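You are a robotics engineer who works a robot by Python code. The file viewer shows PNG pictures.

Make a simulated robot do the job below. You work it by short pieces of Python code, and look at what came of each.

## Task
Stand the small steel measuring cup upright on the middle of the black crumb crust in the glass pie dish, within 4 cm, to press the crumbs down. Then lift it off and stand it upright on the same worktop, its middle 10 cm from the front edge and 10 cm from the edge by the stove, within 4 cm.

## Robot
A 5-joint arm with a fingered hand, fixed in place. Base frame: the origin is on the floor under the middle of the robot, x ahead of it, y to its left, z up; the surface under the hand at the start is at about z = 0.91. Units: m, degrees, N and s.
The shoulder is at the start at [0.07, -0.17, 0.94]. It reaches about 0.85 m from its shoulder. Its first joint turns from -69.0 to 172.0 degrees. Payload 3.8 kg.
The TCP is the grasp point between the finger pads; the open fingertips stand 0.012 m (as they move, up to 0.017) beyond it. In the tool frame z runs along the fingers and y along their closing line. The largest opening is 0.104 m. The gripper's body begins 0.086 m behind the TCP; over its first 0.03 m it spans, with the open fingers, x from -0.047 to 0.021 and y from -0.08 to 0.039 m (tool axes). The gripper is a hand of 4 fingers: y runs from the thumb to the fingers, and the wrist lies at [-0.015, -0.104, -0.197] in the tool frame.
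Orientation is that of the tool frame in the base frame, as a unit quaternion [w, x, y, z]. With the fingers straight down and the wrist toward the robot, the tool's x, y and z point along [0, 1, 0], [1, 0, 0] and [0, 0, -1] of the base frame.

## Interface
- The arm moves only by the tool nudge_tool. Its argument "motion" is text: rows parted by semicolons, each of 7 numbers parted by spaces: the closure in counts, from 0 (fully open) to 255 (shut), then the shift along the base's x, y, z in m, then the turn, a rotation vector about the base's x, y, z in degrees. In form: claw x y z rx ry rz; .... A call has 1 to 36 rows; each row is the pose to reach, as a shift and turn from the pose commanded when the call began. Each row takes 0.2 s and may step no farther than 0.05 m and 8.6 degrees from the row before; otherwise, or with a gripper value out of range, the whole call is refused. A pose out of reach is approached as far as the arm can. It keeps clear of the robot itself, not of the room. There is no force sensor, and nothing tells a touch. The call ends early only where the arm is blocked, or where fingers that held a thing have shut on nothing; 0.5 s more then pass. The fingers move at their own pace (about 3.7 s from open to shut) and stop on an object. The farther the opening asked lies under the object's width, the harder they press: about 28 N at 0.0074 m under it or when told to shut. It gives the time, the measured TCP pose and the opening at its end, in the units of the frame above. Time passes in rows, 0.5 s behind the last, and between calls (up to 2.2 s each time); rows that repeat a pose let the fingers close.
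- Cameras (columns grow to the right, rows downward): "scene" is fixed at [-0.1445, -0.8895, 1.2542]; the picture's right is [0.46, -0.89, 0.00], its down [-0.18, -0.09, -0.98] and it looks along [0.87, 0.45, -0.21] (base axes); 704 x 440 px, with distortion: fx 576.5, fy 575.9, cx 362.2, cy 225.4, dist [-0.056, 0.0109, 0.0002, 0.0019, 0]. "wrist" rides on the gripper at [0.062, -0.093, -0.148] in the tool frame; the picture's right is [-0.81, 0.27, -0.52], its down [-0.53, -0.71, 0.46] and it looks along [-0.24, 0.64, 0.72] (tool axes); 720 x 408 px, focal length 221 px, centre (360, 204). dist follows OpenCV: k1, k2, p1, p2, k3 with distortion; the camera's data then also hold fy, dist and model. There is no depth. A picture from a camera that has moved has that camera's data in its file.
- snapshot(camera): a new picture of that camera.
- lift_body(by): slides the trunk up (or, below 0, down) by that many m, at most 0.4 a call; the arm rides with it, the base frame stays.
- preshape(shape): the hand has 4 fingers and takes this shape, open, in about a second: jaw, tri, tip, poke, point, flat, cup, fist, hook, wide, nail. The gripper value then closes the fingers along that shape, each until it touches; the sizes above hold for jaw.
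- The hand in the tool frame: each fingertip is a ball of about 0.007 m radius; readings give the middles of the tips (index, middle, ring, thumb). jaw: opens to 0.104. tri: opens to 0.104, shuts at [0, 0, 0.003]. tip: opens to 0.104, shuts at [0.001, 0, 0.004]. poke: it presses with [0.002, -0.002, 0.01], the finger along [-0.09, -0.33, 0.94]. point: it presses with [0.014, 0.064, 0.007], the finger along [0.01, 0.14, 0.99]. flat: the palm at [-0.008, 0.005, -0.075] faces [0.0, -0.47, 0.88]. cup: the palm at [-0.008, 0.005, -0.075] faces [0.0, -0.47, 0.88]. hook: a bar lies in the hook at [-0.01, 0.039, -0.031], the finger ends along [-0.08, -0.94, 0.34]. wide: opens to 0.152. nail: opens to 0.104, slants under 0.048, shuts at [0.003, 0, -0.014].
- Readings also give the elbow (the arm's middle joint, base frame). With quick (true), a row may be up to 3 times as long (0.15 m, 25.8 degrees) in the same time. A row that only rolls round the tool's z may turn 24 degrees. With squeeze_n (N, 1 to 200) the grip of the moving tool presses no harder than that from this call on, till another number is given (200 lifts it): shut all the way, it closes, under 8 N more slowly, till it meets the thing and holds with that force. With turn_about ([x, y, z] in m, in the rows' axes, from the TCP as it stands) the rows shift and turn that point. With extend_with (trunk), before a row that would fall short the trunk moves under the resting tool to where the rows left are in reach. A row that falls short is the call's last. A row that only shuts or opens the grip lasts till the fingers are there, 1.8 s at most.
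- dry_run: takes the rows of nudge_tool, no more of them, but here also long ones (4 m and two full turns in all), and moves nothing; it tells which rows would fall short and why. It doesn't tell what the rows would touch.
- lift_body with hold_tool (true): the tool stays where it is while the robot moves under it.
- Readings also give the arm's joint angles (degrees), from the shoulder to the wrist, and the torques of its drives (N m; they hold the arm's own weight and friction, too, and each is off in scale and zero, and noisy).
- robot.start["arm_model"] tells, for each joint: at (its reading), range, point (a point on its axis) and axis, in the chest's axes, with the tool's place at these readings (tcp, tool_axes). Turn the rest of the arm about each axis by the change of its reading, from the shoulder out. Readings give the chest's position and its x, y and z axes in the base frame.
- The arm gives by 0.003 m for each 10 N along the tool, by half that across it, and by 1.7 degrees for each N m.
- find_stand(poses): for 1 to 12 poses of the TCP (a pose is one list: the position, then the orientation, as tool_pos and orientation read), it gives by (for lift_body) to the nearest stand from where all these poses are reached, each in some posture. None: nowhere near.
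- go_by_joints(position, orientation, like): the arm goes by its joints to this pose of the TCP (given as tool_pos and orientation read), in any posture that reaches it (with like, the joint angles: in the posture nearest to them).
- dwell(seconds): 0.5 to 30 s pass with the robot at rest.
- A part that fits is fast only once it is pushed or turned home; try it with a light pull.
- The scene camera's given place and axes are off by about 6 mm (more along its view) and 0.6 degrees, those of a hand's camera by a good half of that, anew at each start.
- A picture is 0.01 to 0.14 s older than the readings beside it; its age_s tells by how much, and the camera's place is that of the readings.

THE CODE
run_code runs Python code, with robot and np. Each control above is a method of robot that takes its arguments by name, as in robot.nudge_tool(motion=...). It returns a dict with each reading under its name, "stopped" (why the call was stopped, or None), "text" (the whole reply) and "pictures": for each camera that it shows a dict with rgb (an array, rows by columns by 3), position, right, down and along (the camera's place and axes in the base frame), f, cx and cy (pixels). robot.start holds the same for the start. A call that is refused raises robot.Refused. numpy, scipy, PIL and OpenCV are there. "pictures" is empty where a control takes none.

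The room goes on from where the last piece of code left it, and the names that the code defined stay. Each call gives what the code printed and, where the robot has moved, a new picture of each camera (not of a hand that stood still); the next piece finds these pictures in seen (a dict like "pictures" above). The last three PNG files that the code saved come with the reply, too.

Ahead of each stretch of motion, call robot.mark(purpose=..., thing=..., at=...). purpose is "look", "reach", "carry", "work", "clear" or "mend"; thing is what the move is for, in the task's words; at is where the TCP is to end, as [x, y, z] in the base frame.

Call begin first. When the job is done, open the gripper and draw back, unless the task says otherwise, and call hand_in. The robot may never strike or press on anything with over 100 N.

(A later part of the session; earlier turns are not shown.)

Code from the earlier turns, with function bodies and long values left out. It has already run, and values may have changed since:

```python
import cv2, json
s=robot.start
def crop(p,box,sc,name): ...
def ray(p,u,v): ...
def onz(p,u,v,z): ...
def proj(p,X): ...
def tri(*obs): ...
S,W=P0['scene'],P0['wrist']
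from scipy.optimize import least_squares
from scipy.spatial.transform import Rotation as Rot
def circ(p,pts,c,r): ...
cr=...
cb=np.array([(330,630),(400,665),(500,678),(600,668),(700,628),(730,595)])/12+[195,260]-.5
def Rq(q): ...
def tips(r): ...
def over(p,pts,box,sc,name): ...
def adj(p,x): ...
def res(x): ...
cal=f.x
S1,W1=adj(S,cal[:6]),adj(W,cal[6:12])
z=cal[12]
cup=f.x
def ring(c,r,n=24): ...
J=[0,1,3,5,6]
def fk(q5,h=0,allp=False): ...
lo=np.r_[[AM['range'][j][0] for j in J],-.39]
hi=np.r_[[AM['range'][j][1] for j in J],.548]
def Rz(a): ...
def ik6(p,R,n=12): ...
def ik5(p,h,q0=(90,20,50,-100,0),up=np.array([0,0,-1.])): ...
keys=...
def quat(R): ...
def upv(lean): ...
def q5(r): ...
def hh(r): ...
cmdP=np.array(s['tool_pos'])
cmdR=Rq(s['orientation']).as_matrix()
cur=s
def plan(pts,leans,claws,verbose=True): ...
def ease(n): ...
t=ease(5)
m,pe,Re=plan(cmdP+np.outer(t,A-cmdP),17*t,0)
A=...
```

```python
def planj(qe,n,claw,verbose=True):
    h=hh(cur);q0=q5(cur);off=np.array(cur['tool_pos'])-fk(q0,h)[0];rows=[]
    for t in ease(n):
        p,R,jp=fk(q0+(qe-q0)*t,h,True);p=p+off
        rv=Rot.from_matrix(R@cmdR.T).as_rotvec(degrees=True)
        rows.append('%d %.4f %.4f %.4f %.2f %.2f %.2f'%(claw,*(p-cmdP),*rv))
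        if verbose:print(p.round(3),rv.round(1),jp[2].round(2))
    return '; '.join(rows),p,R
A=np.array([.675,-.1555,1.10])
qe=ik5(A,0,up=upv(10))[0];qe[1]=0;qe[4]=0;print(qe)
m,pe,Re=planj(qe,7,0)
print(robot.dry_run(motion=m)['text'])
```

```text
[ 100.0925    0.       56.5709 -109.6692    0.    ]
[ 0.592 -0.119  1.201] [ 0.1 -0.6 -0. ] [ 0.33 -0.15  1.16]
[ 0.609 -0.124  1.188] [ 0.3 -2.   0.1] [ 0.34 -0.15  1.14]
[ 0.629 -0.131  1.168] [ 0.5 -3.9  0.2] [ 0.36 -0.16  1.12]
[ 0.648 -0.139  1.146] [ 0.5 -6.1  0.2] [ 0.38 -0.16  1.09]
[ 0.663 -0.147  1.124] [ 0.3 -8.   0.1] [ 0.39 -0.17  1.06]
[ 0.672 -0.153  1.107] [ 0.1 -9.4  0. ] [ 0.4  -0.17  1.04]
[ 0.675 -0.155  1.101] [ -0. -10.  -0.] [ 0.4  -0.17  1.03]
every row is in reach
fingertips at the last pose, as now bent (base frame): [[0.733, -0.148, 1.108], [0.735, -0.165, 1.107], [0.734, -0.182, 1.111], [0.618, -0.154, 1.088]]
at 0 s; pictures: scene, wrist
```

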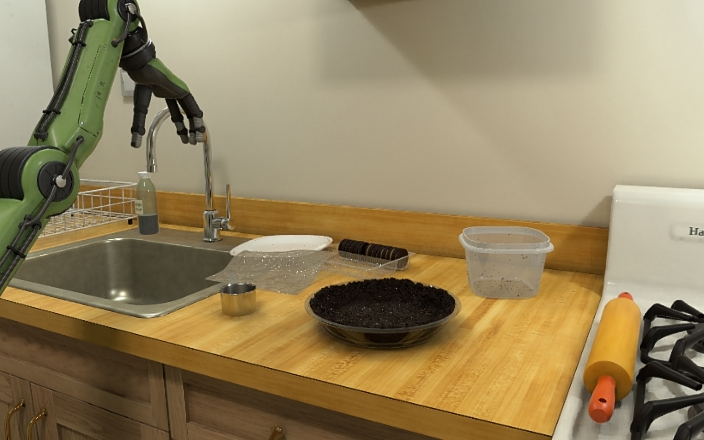

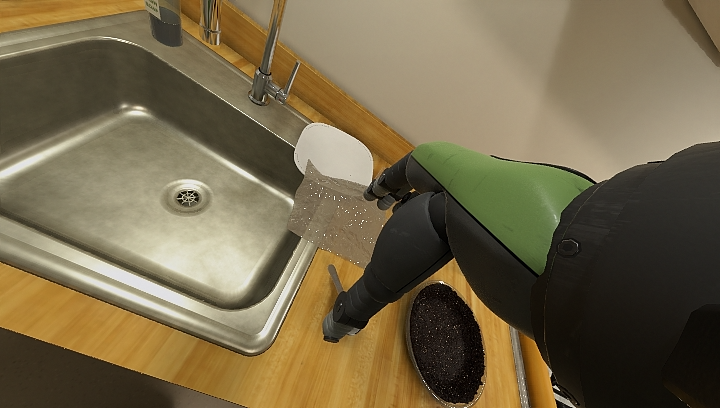

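```python
robot.mark(purpose='reach',thing='small steel measuring cup',at=[.606,-.247,.937])
def go(m,pe,Re,**k):
    global cur,cmdP,cmdR
    cur=robot.nudge_tool(motion=m,**k);cmdP,cmdR=np.array(pe),Re;print(cur['text']);return cur
r1=go(m,pe,Re)
if not r1['stopped']:
    cur=robot.lift_body(by=.28-hh(cur),hold_tool=True);print(cur['text'])
```

```text
t: 2.0
tool_pos: [0.6745, -0.1547, 1.1028]
orientation: [0.062, 0.704, 0.705, 0.062]
finger_gap: 0.1037
shape: jaw
fingertips: [[0.005, 0.0587, 0.0025], [-0.011, 0.0592, 0.0044], [-0.0283, 0.059, 0.0003], [-0.0004, -0.0594, 0.0021]]
joint angles: [100.2, 0.0, 0.0, 56.8, 0.0, -109.9, -0.1]
joint torques: [17.87, -0.02, -0.19, 2.78, -0.08, 0.74, -0.05]
elbow: [0.3972, -0.1672, 1.0324]
joints allow a turn about the tool's z of: [0.0, 0.0]
trunk travel left (down, up): [-0.392, 0.548]
chest position: [-0.0008, -0.0001, 0.9388]
chest axes: [[1.0, 0.0, 0.0], [0.0, 1.0, 0.0001], [0.0, -0.0001, 1.0]]
t: 5.5
tool_pos: [0.6757, -0.1538, 1.1008]
orientation: [0.061, 0.704, 0.705, 0.062]
finger_gap: 0.1037
shape: jaw
fingertips: [[0.005, 0.0587, 0.0025], [-0.011, 0.0592, 0.0044], [-0.0283, 0.059, 0.0003], [-0.0004, -0.0594, 0.0021]]
joint angles: [85.6, -0.1, 0.0, 73.9, 0.0, -112.5, 0.0]
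joint torques: [17.72, -0.11, -0.12, 2.86, -0.05, 0.75, -0.06]
elbow: [0.412, -0.168, 1.021]
out of reach, approached as far as the arm can: row 1
trunk travel left (down, up): [-0.47, 0.47]
chest position: [-0.0003, 0.0011, 1.0174]
chest axes: [[1.0, 0.0, -0.0001], [0.0, 1.0, 0.0001], [0.0001, -0.0001, 1.0]]
at 6 s; pictures: scene, wrist
```

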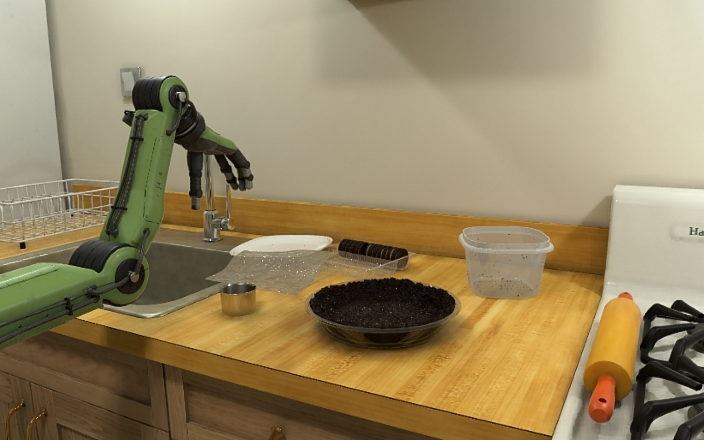

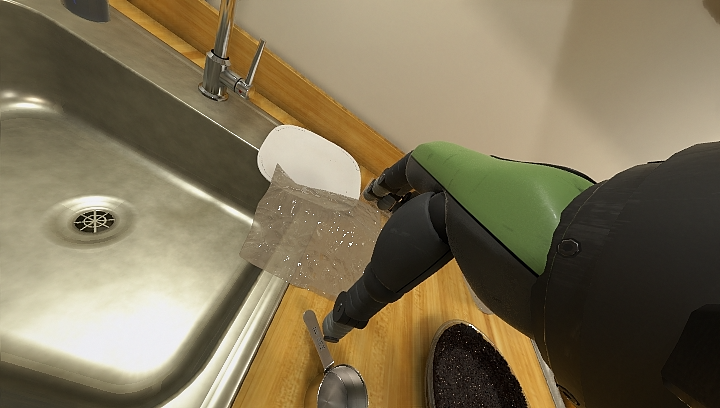

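```python
P1=dict(seen);r1b=cur
cur=robot.lift_body(by=.28-hh(cur),hold_tool=True);print(cur['text'])
W2=adj(P1['wrist'],cal[6:12])
over(W2,np.r_[ring([cup[0],cup[1],z+cup[3]],cup[2]),ring(cal[15:18],cal[18],48)],(290,290,570,408),5,'a.png')
```

```text
t: 7.5
tool_pos: [0.6748, -0.1534, 1.099]
orientation: [0.061, 0.704, 0.705, 0.062]
finger_gap: 0.1037
shape: jaw
fingertips: [[0.005, 0.0587, 0.0025], [-0.011, 0.0592, 0.0044], [-0.0283, 0.059, 0.0003], [-0.0004, -0.0594, 0.0021]]
joint angles: [85.3, -0.1, 0.0, 74.2, 0.0, -112.5, 0.0]
joint torques: [17.61, -0.25, -0.11, 2.94, -0.08, 0.78, -0.05]
elbow: [0.4135, -0.1692, 1.0212]
out of reach, approached as far as the arm can: row 1
trunk travel left (down, up): [-0.471, 0.469]
chest position: [-0.0005, -0.0006, 1.0188]
chest axes: [[1.0, 0.0, -0.0001], [0.0, 1.0, 0.0001], [0.0001, -0.0001, 1.0]]
at 8 s; pictures: scene, wrist, a.png
```

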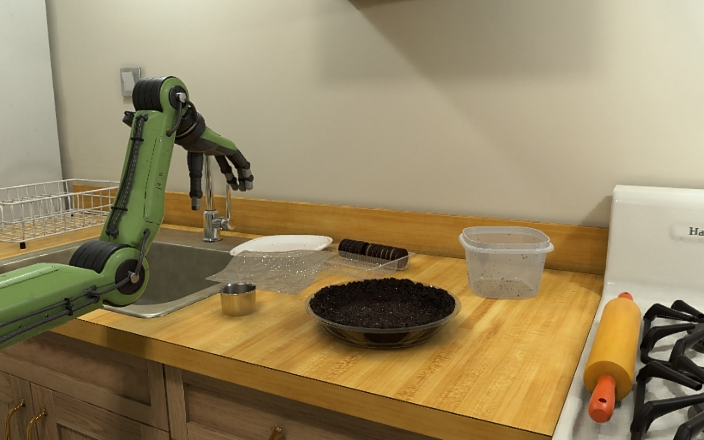

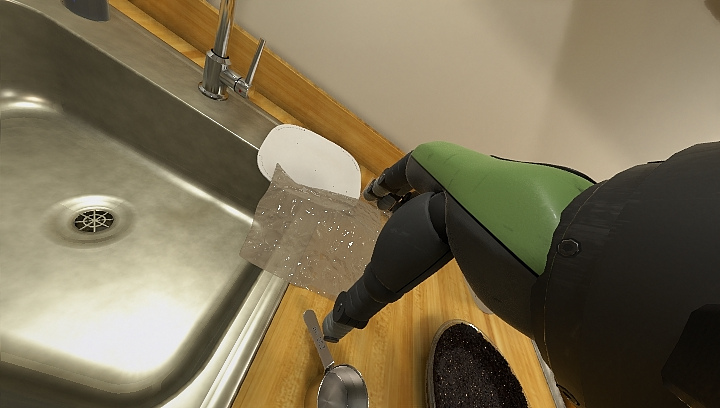

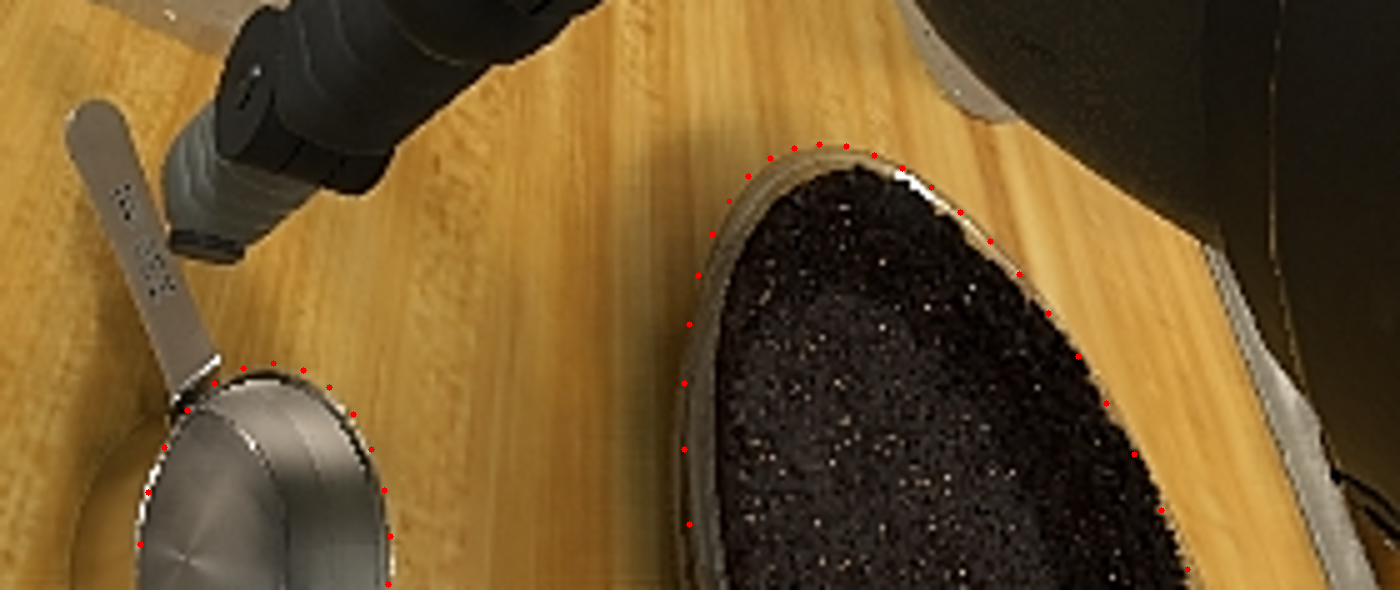

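```python
cur=robot.lift_body(by=.275-hh(cur));print(cur['text'])
cmdP=np.array(cur['tool_pos']);cmdR=Rq(cur['orientation']).as_matrix()
C=np.array([.6050,-.2513]);yaw=np.radians(-18.5)
G=C+.006*np.array([-np.sin(yaw),np.cos(yaw)]);print(G)
def bez(P,t):
    from math import comb
    P=np.array(P);n=len(P)-1
    return sum(comb(n,i)*np.outer(t**i*(1-t)**(n-i),P[i]) for i in range(n+1))
t=ease(13)
pts=bez([cmdP,[.675,-.20,1.17],[G[0]+.005,G[1],1.07],[G[0],G[1],.985]],t)
m,pe,Re=plan(pts,10*(1-t**2)+4*np.sin(np.pi*t),0)
print(robot.dry_run(motion=m)['text'])
```

```text
t: 10.6
tool_pos: [0.6747, -0.1541, 1.2934]
orientation: [0.061, 0.704, 0.705, 0.062]
finger_gap: 0.1037
shape: jaw
fingertips: [[0.005, 0.0587, 0.0025], [-0.011, 0.0592, 0.0044], [-0.0283, 0.059, 0.0003], [-0.0004, -0.0594, 0.0021]]
joint angles: [85.7, -0.1, 0.0, 73.8, 0.0, -112.4, -0.1]
joint torques: [18.08, 0.11, -0.21, 2.63, -0.06, 0.74, -0.05]
elbow: [0.4117, -0.1664, 1.2123]
trunk travel left (down, up): [-0.666, 0.274]
chest position: [0.0, -0.0001, 1.2111]
chest axes: [[1.0, 0.0, -0.0002], [0.0, 1.0, 0.0002], [0.0002, -0.0002, 1.0]]
[ 0.6069 -0.2456]
[ 0.675 -0.156  1.287] [  84.6    0.1   75.  -112.4    0. ] -0.1 0.0 [ 0.41 -0.17  1.21]
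[ 0.674 -0.163  1.27 ] [  81.3    0.8   78.7 -112.2    0.2] -0.9 0.0 [ 0.41 -0.17  1.19]
[ 0.672 -0.173  1.245] [  76.6    1.8   83.8 -111.9    0.6] -2.1 0.0 [ 0.41 -0.18  1.16]
[ 0.667 -0.185  1.213] [  70.9    3.1   89.5 -111.4    1.3] -3.8 0.0 [ 0.4  -0.19  1.13]
[ 0.659 -0.198  1.179] [  64.8    4.6   95.1 -110.6    2.6] -5.9 0.0 [ 0.39 -0.2   1.09]
[ 0.648 -0.211  1.143] [  58.8    6.3   99.8 -109.9    4.3] -8.2 0.0 [ 0.37 -0.21  1.06]
[ 0.637 -0.223  1.107] [  53.4    7.9  103.2 -109.2    6.3] -10.6 0.0 [ 0.36 -0.22  1.03]
[ 0.626 -0.232  1.074] [  48.8    9.2  105.2 -108.7    8.4] -12.9 0.0 [ 0.34 -0.22  1.01]
[ 0.618 -0.239  1.045] [  45.3   10.1  105.7 -108.3   10.4] -14.8 0.0 [ 0.33 -0.23  1.  ]
[ 0.612 -0.243  1.02 ] [  42.8   10.6  105.2 -107.9   11.9] -16.3 0.0 [ 0.32 -0.23  0.99]
[ 0.609 -0.245  1.001] [  41.3   10.8  104.1 -107.6   12.9] -17.3 0.0 [ 0.31 -0.23  0.98]
[ 0.607 -0.246  0.989] [  40.5   10.8  103.  -107.3   13.5] -17.9 0.0 [ 0.31 -0.23  0.98]
[ 0.607 -0.246  0.985] [  40.3   10.8  102.6 -107.1   13.7] -18.1 0.0 [ 0.31 -0.23  0.98]
every row is in reach
fingertips at the last pose, as now bent (base frame): [[0.664, -0.257, 0.983], [0.66, -0.274, 0.982], [0.655, -0.29, 0.986], [0.551, -0.227, 0.984]]
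at 11 s; pictures: scene, wrist
```

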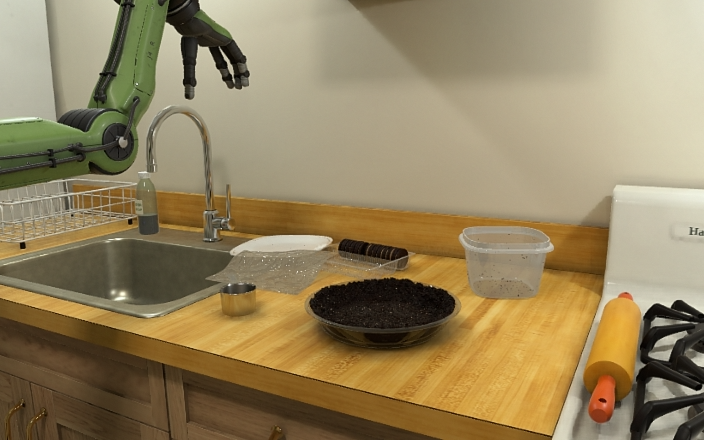

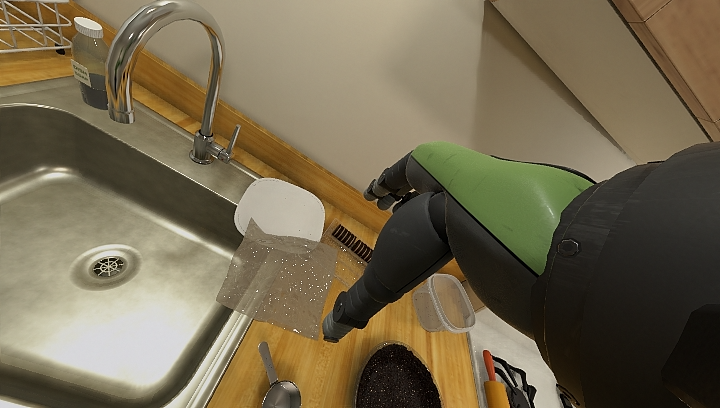

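```python
P2=dict(seen);r2=cur
m,pe,Re=plan(pts,10*(1-t**2)+4*np.sin(np.pi*t),30,False)
r3=go(m,pe,Re)
P3=r3['pictures'];print(P3.keys())
if not P3: P3={c:robot.snapshot(camera=c)['pictures'][c] for c in('scene','wrist')}
W3=adj(P3['wrist'],cal[6:12]);S3=adj(P3['scene'],cal[:6])
over(W3,np.r_[ring([*C,z+cup[3]],cup[2]),[[*C,z+.001]]],(280,180,480,380),5,'a.png')
over(S3,np.r_[ring([*C,z+cup[3]],cup[2]),tips(cur)],(170,190,320,330),7,'b.png')
```

```text
t: 13.5
tool_pos: [0.605, -0.2447, 0.9856]
orientation: [0.001, 0.809, 0.588, 0.001]
finger_gap: 0.0906
shape: jaw
fingertips: [[0.0058, 0.0531, 0.0037], [-0.0111, 0.053, 0.0039], [-0.0277, 0.0531, 0.0002], [0.0002, -0.0533, 0.0034]]
joint angles: [39.9, 10.8, 0.0, 103.0, 0.0, -107.1, 13.7]
joint torques: [14.07, 1.86, -0.19, 3.91, -0.06, 0.74, -0.03]
elbow: [0.3078, -0.2328, 0.9748]
joints allow a turn about the tool's z of: [0.0, 0.0]
trunk travel left (down, up): [-0.666, 0.274]
chest position: [-0.0001, -0.0001, 1.2112]
chest axes: [[1.0, 0.0, -0.0001], [0.0, 1.0, 0.0001], [0.0001, -0.0001, 1.0]]
dict_keys([])
at 14 s; pictures: scene, wrist, a.png, b.png
```

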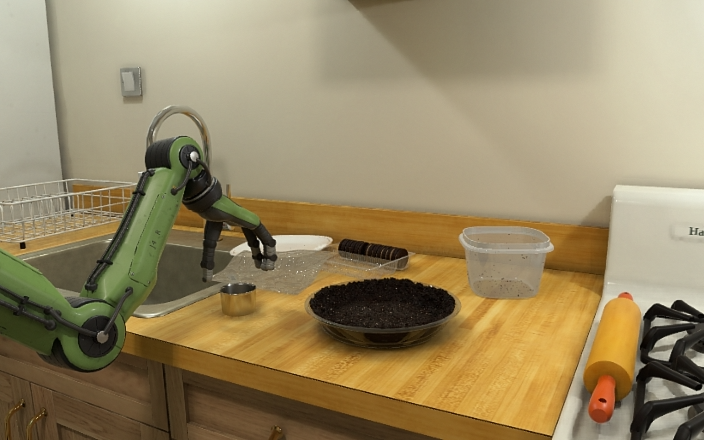

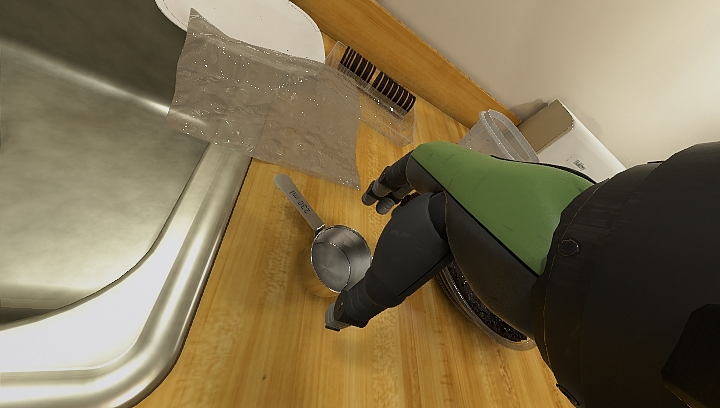

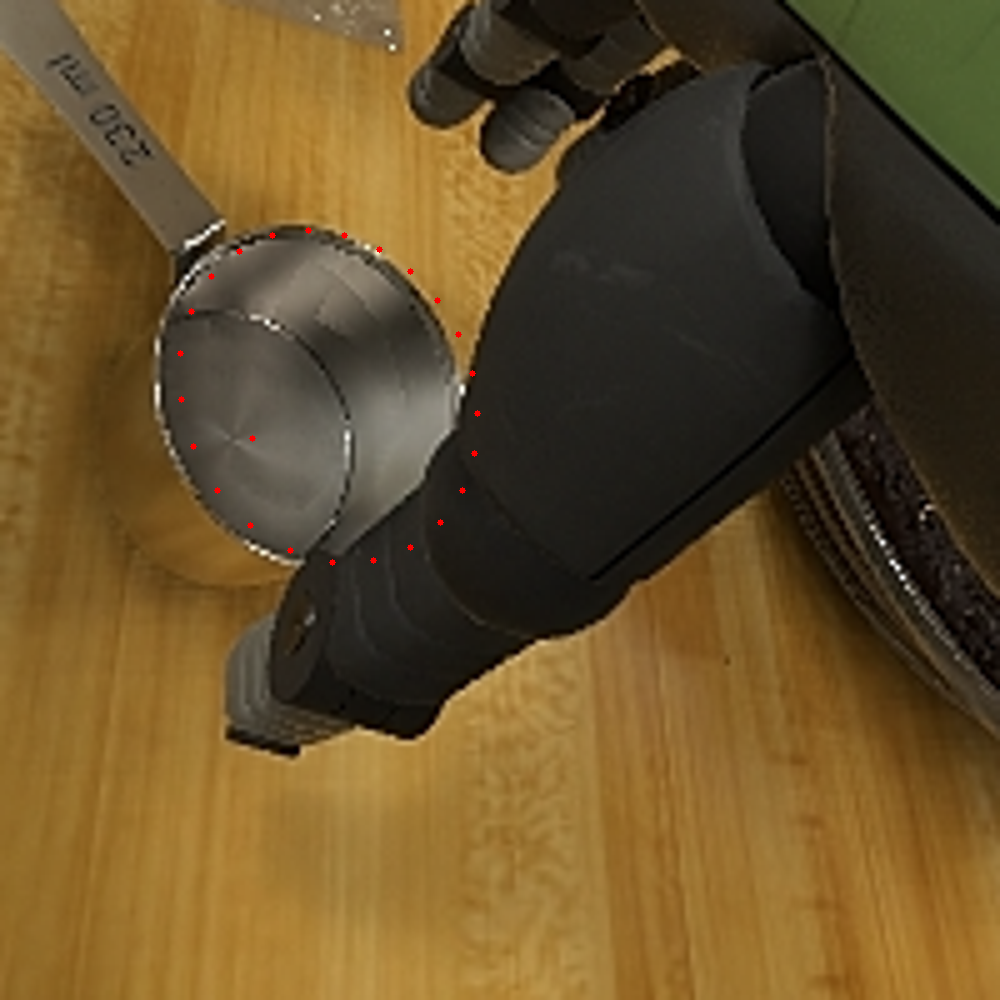

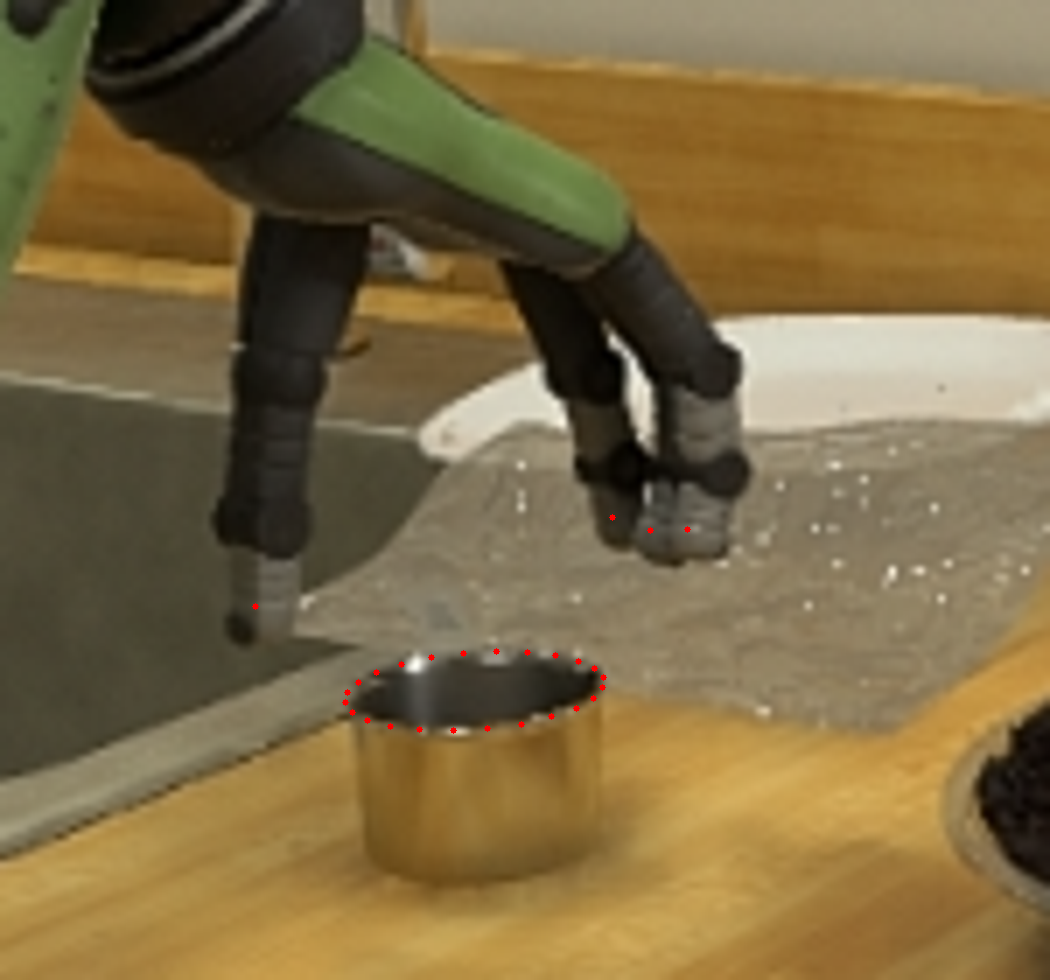

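```python
cr3=np.array([(158,340),(158,400),(185,470),(245,540),(295,562),(462,395),(440,325),(380,252),(300,226),(230,243),(185,285)])/5+[280,180]-.5
cb3=np.array([(100,430),(112,500),(160,560),(240,588),(115,360)])/5+[280,180]-.5
cc3=np.array([235,440])/5+[280,180]-.5
cr2=np.array([(136,560),(150,485),(215,392),(265,372),(320,390),(365,450),(392,560)])/5+[290,290]-.5
cc2=np.array([186,558])/5+[290,290]-.5
tS3=np.array([(618,522),(665,537),(703,532),(262,615)])/7+[170,190]-.5
def res2(x):
    s_=adj(S,x[:6]);w2=adj(P1['wrist'],x[6:12]);w3=adj(P3['wrist'],x[6:12]);z=x[12];c=x[19:21];rr,hc,rb=x[21:24]
    r=[res(x[:19]),(proj(s_,tips(r3))-tS3).ravel()/1.2]
    r+=[circ(s_,cr,np.r_[c,z+hc],rr)/.003,circ(s_,cb,np.r_[c,z+.001],rb)/.003,circ(w3,cr3,np.r_[c,z+hc],rr)/.001,circ(w3,cb3,np.r_[c,z+.001],rb)/.0015,circ(w2,cr2,np.r_[c,z+hc],rr)/.0015]
    r+=[(proj(w3,np.r_[c,z+.001])[0]-cc3)/1,(proj(w2,np.r_[c,z+.001])[0]-cc2)/1]
    return np.concatenate(r)
f=least_squares(res2,np.r_[cal,C,.0318,.041,.029]);cal2=f.x;print(cal2,f.cost)
def holdvec(r,X): return Rq(r['orientation']).inv().apply(X-np.array(r['tool_pos']))
print(holdvec(cur,np.r_[cal2[19:21],cal2[12]]))
```

```text
[-0.0006 -0.0079  0.0081 -0.0003 -0.0081  0.0063 -0.0014 -0.0025  0.0119
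  0.0016  0.0014  0.0032  0.9092  0.4478 -0.8062  0.6576 -0.5013  0.948
  0.1248  0.6063 -0.2481  0.0317  0.0414  0.0295] 23.539547088091656
[-0.0028  0.002   0.0764]
at 14 s; pictures: none, as the robot has not moved
```

```python
G=np.array([.6085,-.2435,.936])
t=ease(5);pts=cmdP+np.outer(t,G-cmdP)
pts=np.r_[pts,[G,G]]
m,pe,Re=plan(pts,0,[30]*5+[255,255],False)
r4=go(m,pe,Re,squeeze_n=15)
def snap(): return {c:robot.snapshot(camera=c)['pictures'][c] for c in('scene','wrist')}
P4=snap()
crop(P4['wrist'],(270,160,470,380),5,'a.png');crop(P4['scene'],(170,210,320,340),7,'b.png')
```

```text
t: 17.2
tool_pos: [0.6095, -0.2437, 0.9349]
orientation: [0.001, 0.806, 0.592, 0.001]
finger_gap: 0.0523
shape: jaw
fingertips: [[0.006, 0.0322, 0.0039], [-0.0111, 0.0346, 0.0038], [-0.0275, 0.0276, -0.001], [0.0012, -0.0339, 0.0029]]
joint angles: [34.6, 10.3, 0.0, 100.6, 0.0, -99.3, 14.3]
joint torques: [13.68, 2.0, -0.18, 4.44, -0.08, 0.68, -0.05]
elbow: [0.2844, -0.2304, 0.9539]
joints allow a turn about the tool's z of: [0.0, 0.0]
trunk travel left (down, up): [-0.666, 0.274]
chest position: [-0.0002, -0.0001, 1.2112]
chest axes: [[1.0, 0.0, -0.0001], [0.0, 1.0, 0.0002], [0.0001, -0.0002, 1.0]]
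at 17 s; pictures: scene, wrist, a.png, b.png
```

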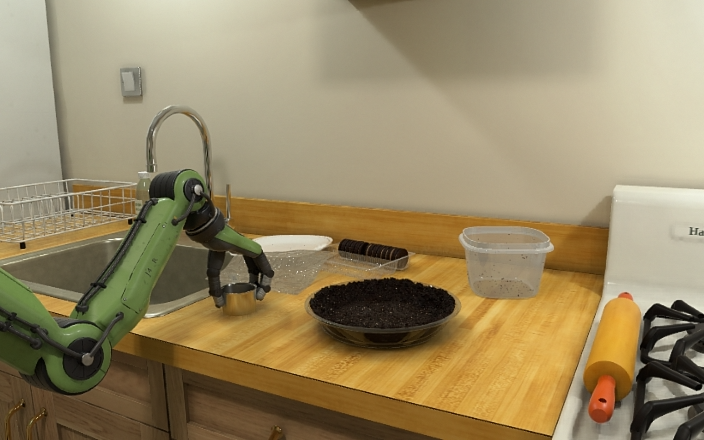

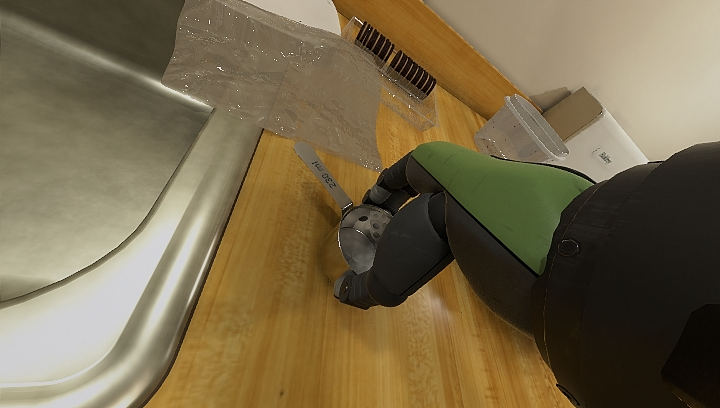

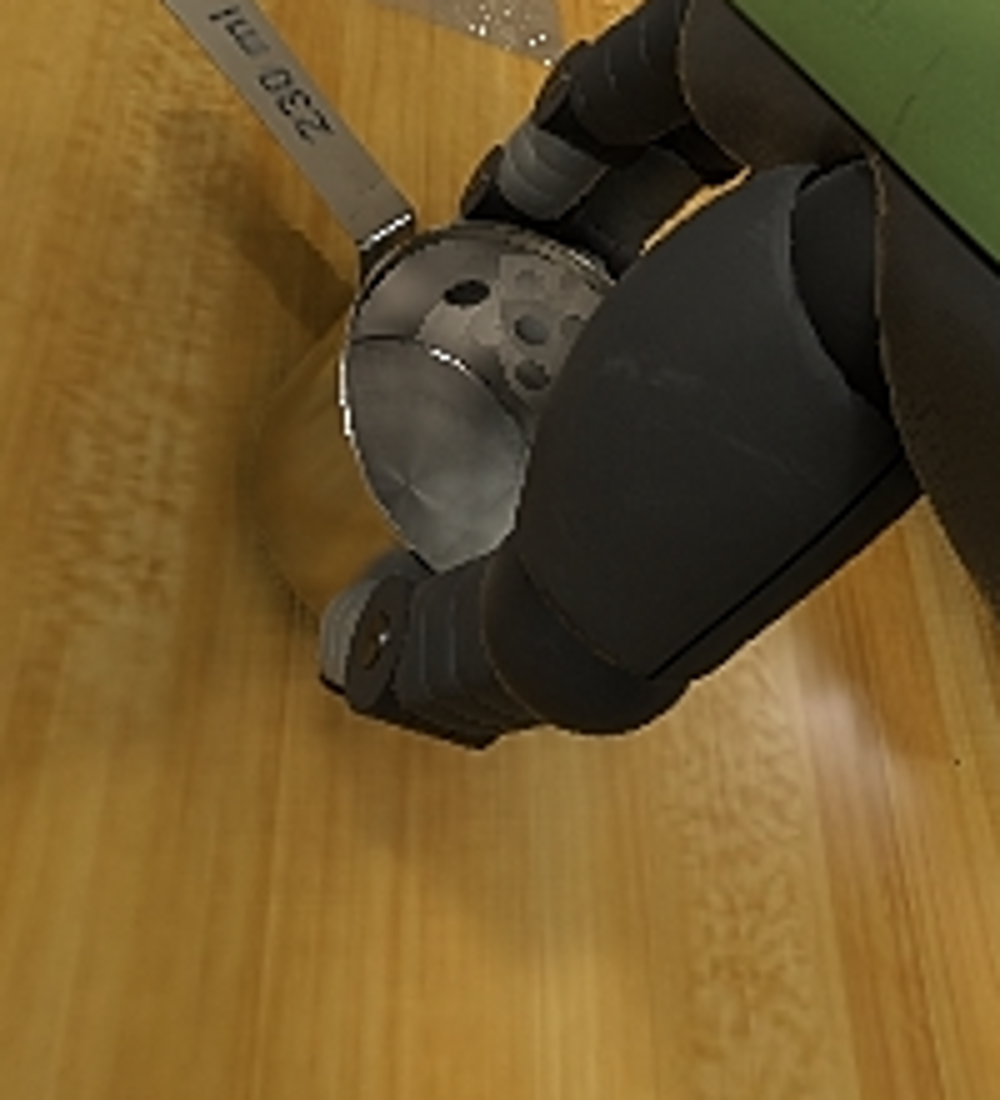

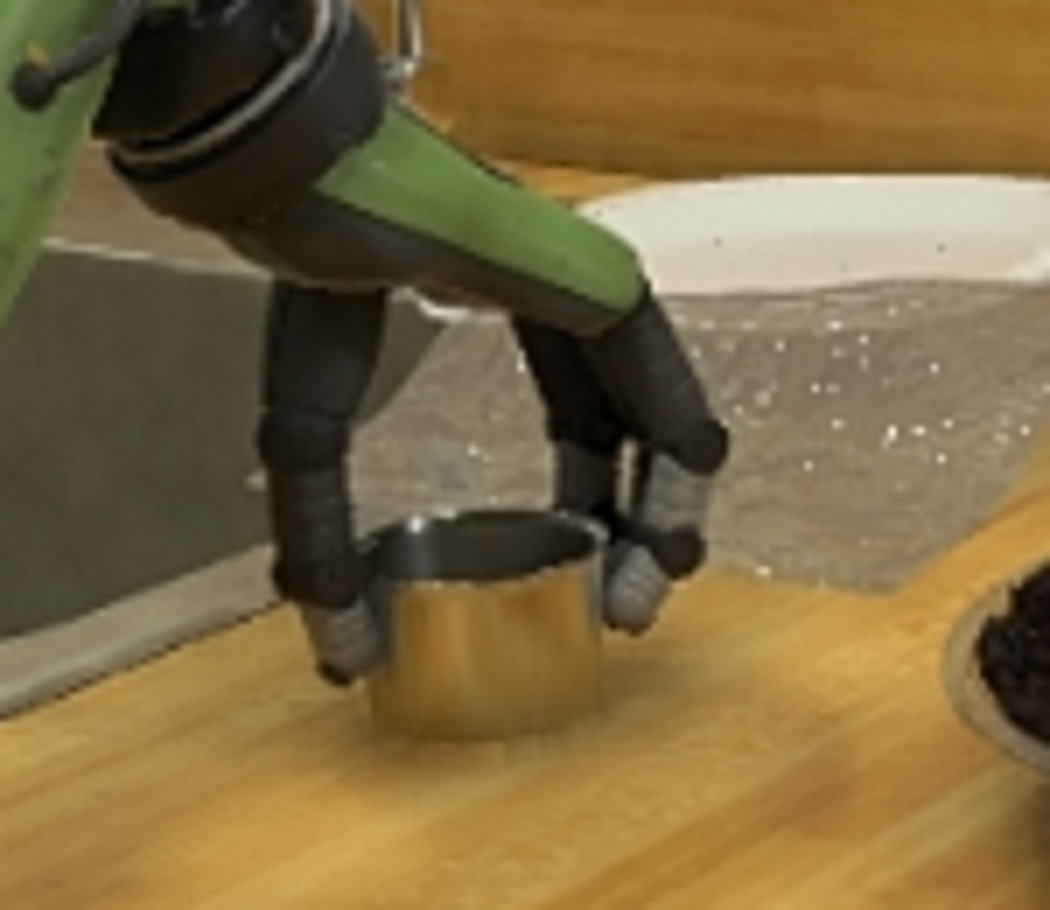

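```python
D=np.array([.6617,-.4984,.975])
t=ease(17)
pts=bez([cmdP,cmdP+[0,0,.11],cmdP+[.02,-.06,.11],D+[0,.03,.07],D+[0,0,.06],D],t)
m,pe,Re=plan(pts,0,255)
d=robot.dry_run(motion=m)['text'];print(d)
if 'every row' in d:
    robot.mark(purpose='carry',thing='small steel measuring cup',at=[D[0],D[1],.946])
    r5=go(m,pe,Re);P5=snap()
    crop(P5['wrist'],(220,120,520,408),4,'a.png');crop(P5['scene'],(290,210,480,360),7,'b.png')
```

```text
[ 0.609 -0.244  0.941] [  35.3   10.3  101.  -100.6   14.1] -17.3 0.0 [ 0.29 -0.23  0.96]
[ 0.609 -0.244  0.955] [  36.9   10.5  101.4 -102.7   14. ] -17.6 0.0 [ 0.29 -0.23  0.96]
[ 0.61  -0.248  0.974] [  39.3   10.9  101.6 -105.2   14.1] -18.3 0.0 [ 0.3  -0.23  0.97]
[ 0.612 -0.256  0.994] [  42.1   11.8  100.9 -107.6   14.6] -19.7 0.0 [ 0.31 -0.24  0.98]
[ 0.616 -0.271  1.012] [  44.9   13.4   99.3 -109.    15.9] -22.3 0.0 [ 0.32 -0.25  1.  ]
[ 0.622 -0.295  1.025] [  47.5   15.8   96.3 -109.2   17.8] -26.1 0.0 [ 0.33 -0.26  1.01]
[ 0.629 -0.326  1.034] [  49.9   18.6   92.  -108.2   20. ] -30.7 0.0 [ 0.33 -0.28  1.03]
[ 0.637 -0.362  1.038] [  52.1   21.7   86.5 -105.8   22.2] -35.5 0.0 [ 0.34 -0.3   1.04]
[ 0.645 -0.399  1.038] [  54.3   24.5   80.1 -102.4   23.7] -39.7 0.0 [ 0.34 -0.31  1.06]
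[ 0.652 -0.432  1.035] [ 56.3  26.8  73.6 -98.4  24.6] -42.9 0.0 [ 0.34 -0.32  1.07]
[ 0.656 -0.46   1.028] [ 57.8  28.5  67.8 -94.5  25. ] -45.0 0.0 [ 0.34 -0.33  1.08]
[ 0.659 -0.479  1.019] [ 58.6  29.5  63.3 -91.   25.2] -46.4 0.0 [ 0.34 -0.34  1.08]
[ 0.661 -0.49   1.008] [ 58.6  30.1  60.4 -88.4  25.7] -47.3 0.0 [ 0.34 -0.34  1.08]
[ 0.662 -0.496  0.997] [ 58.   30.3  58.8 -86.4  26.3] -47.9 0.0 [ 0.33 -0.34  1.08]
[ 0.662 -0.498  0.986] [ 57.2  30.3  58.  -85.1  27. ] -48.3 0.0 [ 0.33 -0.34  1.08]
[ 0.662 -0.498  0.978] [ 56.5  30.2  57.7 -84.2  27.5] -48.5 0.0 [ 0.33 -0.34  1.07]
[ 0.662 -0.498  0.975] [ 56.2  30.2  57.6 -83.9  27.7] -48.5 0.0 [ 0.33 -0.34  1.07]
every row is in reach
fingertips at the last pose, as now bent (base frame): [[0.688, -0.519, 0.972], [0.677, -0.531, 0.972], [0.66, -0.537, 0.976], [0.64, -0.472, 0.973]]
t: 21.0
tool_pos: [0.6614, -0.4987, 0.9784]
orientation: [0.002, 0.935, 0.355, 0.0]
finger_gap: 0.0516
shape: jaw
fingertips: [[0.006, 0.0322, 0.0039], [-0.0111, 0.0346, 0.0038], [-0.0275, 0.0276, -0.001], [-0.0007, -0.0339, 0.0029]]
joint angles: [56.2, 30.3, 0.0, 58.0, 0.0, -84.0, 27.5]
joint torques: [15.88, 4.85, -0.13, 4.92, -0.06, 0.64, -0.05]
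elbow: [0.3312, -0.3388, 1.0719]
joints allow a turn about the tool's z of: [0.0, 0.0]
trunk travel left (down, up): [-0.666, 0.274]
chest position: [-0.0001, -0.0001, 1.2112]
chest axes: [[1.0, 0.0, -0.0002], [0.0, 1.0, 0.0002], [0.0002, -0.0002, 1.0]]
at 21 s; pictures: scene, wrist, a.png, b.png
```

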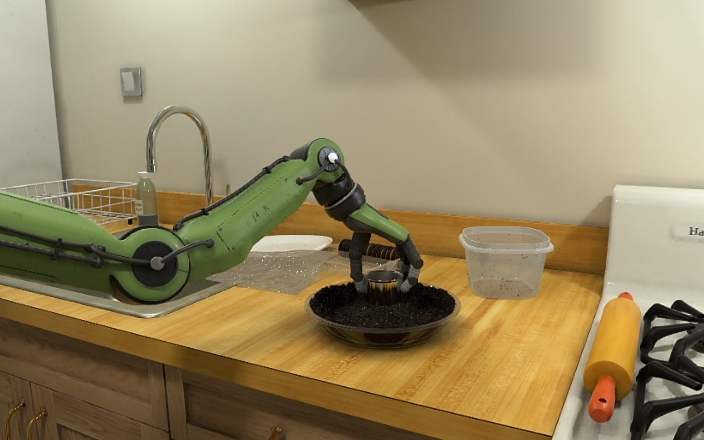

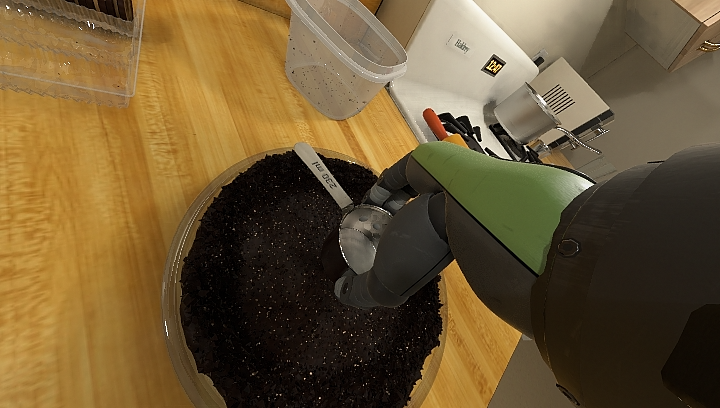

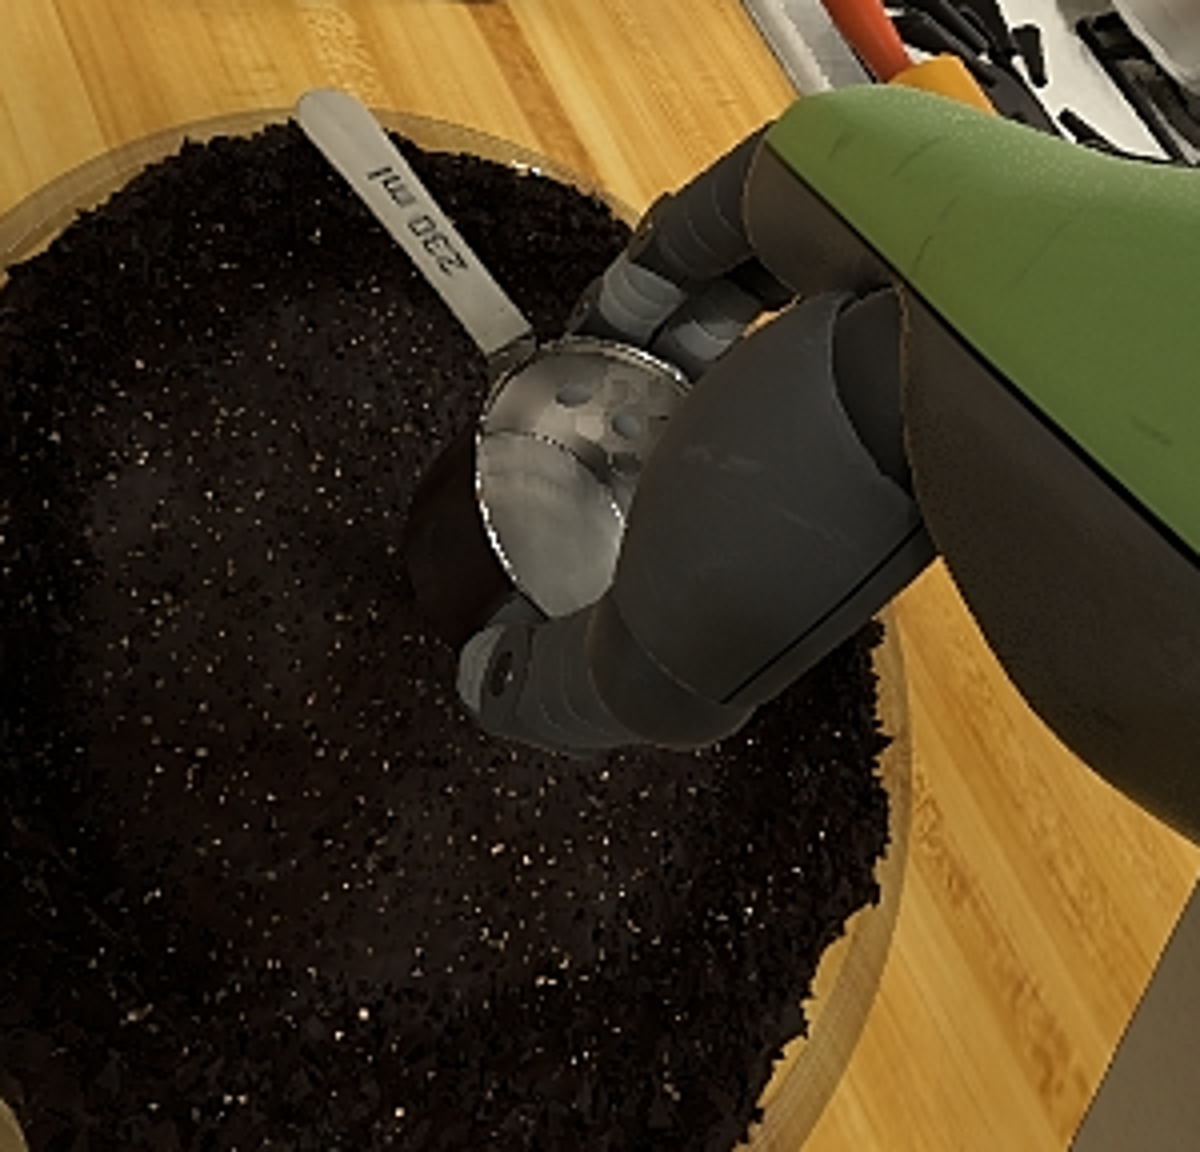

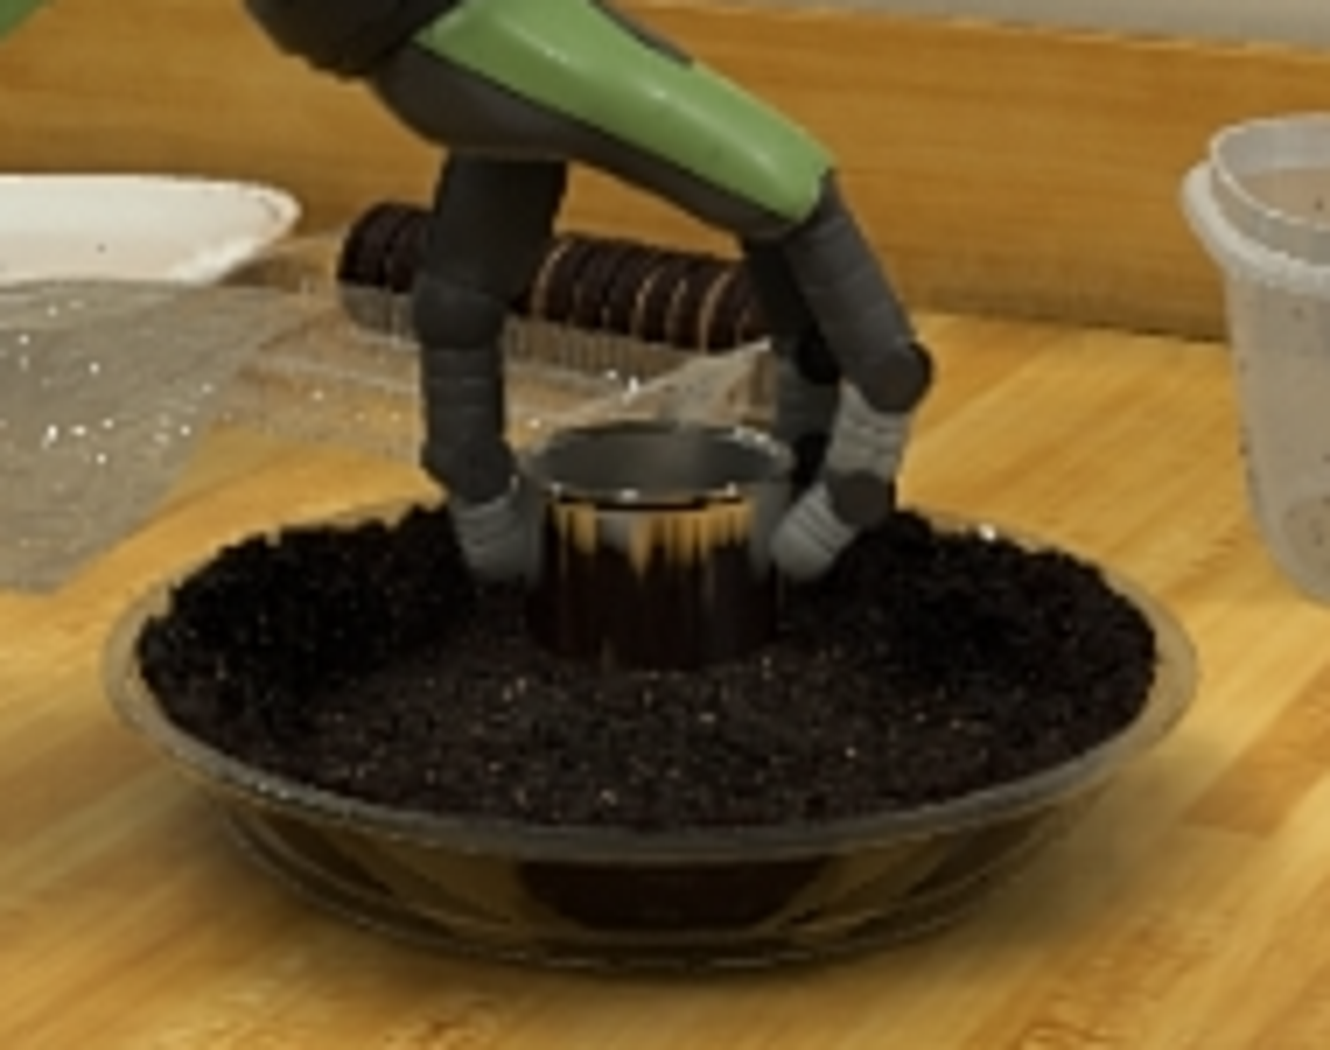

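```python
from scipy.ndimage import map_coordinates,gaussian_filter
W5=adj(P5['wrist'],cal2[6:12]);Sc=adj(S,cal2[:6])
def ortho(p,c,z,half=.075,res=.0006):
    g=np.arange(-half,half,res);X,Y=np.meshgrid(c[0]+g,c[1]+g,indexing='ij')
    uv=proj(p,np.c_[X.ravel(),Y.ravel(),np.full(X.size,z)])
    im=np.asarray(p['rgb']).astype(float)[...,0]
    return map_coordinates(im,[uv[:,1],uv[:,0]],order=1,cval=np.nan).reshape(X.shape),uv,X,Y
dc=cal2[15:17]
mask5=np.ones((408,720),np.uint8);cv2.fillPoly(mask5,[np.array([(288,145),(335,210),(316,250),(320,280),(333,305),(365,314),(410,312),(450,270),(720,300),(720,100),(310,135)])],0)
for nm,p in(('S',Sc),('W0',adj(W,cal2[6:12])),('W1',adj(P1['wrist'],cal2[6:12])),('W2',adj(P2['wrist'],cal2[6:12]))):
    out=[]
    for zz in np.arange(.910,.936,.002):
        a,uv,X,Y=ortho(W5,dc,zz);b=ortho(p,dc,zz)[0]
        mk=(map_coordinates(mask5,[uv[:,1],uv[:,0]],order=0).reshape(X.shape)>0)&np.isfinite(a)&np.isfinite(b)&(np.hypot(X-dc[0],Y-dc[1])<.07)
        def hp(a):
            a=np.where(mk,a,np.nanmedian(a[mk]));return (gaussian_filter(a,1.8)-gaussian_filter(a,6))*mk
        a,b=hp(a),hp(b)
        cc=cv2.matchTemplate(np.pad(a,12).astype(np.float32),b.astype(np.float32),cv2.TM_CCORR_NORMED)
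        i=np.unravel_index(cc.argmax(),cc.shape);out.append((round(float(zz),3),round(float(cc.max()),2),round(float(i[0]-12)*.6,1),round(float(i[1]-12)*.6,1)))
    print(nm,out)
over(W5,np.r_[ring(cal2[15:18],cal2[18],48),[[cal2[13],y,cal2[12]] for y in np.arange(-.8,-.5,.02)],[[x,cal2[14],cal2[12]] for x in np.arange(.5,1.1,.03)]],(120,60,600,408),3,'a.png')
```

```text
S [(0.91, 0.04, -4.2, 0.0), (0.912, 0.05, -7.2, -1.2), (0.914, 0.05, -4.8, 1.2), (0.916, 0.07, -0.6, -0.6), (0.918, 0.14, -6.6, -4.8), (0.92, 0.14, -2.4, -1.8), (0.922, 0.16, 1.8, 1.2), (0.924, 0.15, 6.0, 4.8), (0.926, 0.08, -0.6, 2.4), (0.928, 0.08, 2.4, 4.8), (0.93, 0.07, 7.2, 7.2), (0.932, 0.05, 1.8, -7.2), (0.934, 0.06, -2.4, -2.4), (0.936, 0.05, 2.4, 1.2)]
W0 [(0.91, 0.24, -2.4, 6.0), (0.912, 0.26, -1.8, 4.8), (0.914, 0.29, -1.2, 3.6), (0.916, 0.31, -0.6, 2.4), (0.918, 0.35, 0.0, 1.8), (0.92, 0.37, 0.6, 0.6), (0.922, 0.38, 1.2, -0.6), (0.924, 0.37, 1.8, -1.8), (0.926, 0.35, 2.4, -3.0), (0.928, 0.31, 3.0, -4.2), (0.93, 0.28, 3.6, -4.8), (0.932, 0.26, 3.6, -6.0), (0.934, 0.23, 4.2, -7.2), (0.936, 0.15, 4.2, -7.2)]
W1 [(0.91, 0.1, 3.6, -1.2), (0.912, 0.25, 0.0, 7.2), (0.914, 0.42, 0.0, 7.2), (0.916, 0.45, 0.6, 5.4), (0.918, 0.47, 1.2, 4.2), (0.92, 0.5, 1.2, 2.4), (0.922, 0.52, 1.8, 0.6), (0.924, 0.52, 1.8, -0.6), (0.926, 0.53, 2.4, -2.4), (0.928, 0.53, 3.0, -4.2), (0.93, 0.51, 3.6, -6.0), (0.932, 0.5, 3.6, -7.2), (0.934, 0.26, 3.6, -7.2), (0.936, 0.09, 1.8, 4.8)]
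W2 [(0.91, 0.31, 1.2, 3.0), (0.912, 0.34, 1.2, 2.4), (0.914, 0.38, 1.8, 1.2), (0.916, 0.42, 1.8, 0.6), (0.918, 0.45, 1.8, 0.0), (0.92, 0.47, 1.8, -0.6), (0.922, 0.5, 1.8, -1.2), (0.924, 0.52, 1.8, -1.8), (0.926, 0.51, 1.8, -2.4), (0.928, 0.5, 1.8, -3.0), (0.93, 0.49, 2.4, -3.6), (0.932, 0.48, 2.4, -4.2), (0.934, 0.46, 2.4, -4.8), (0.936, 0.44, 2.4, -5.4)]
at 21 s; pictures: a.png
```

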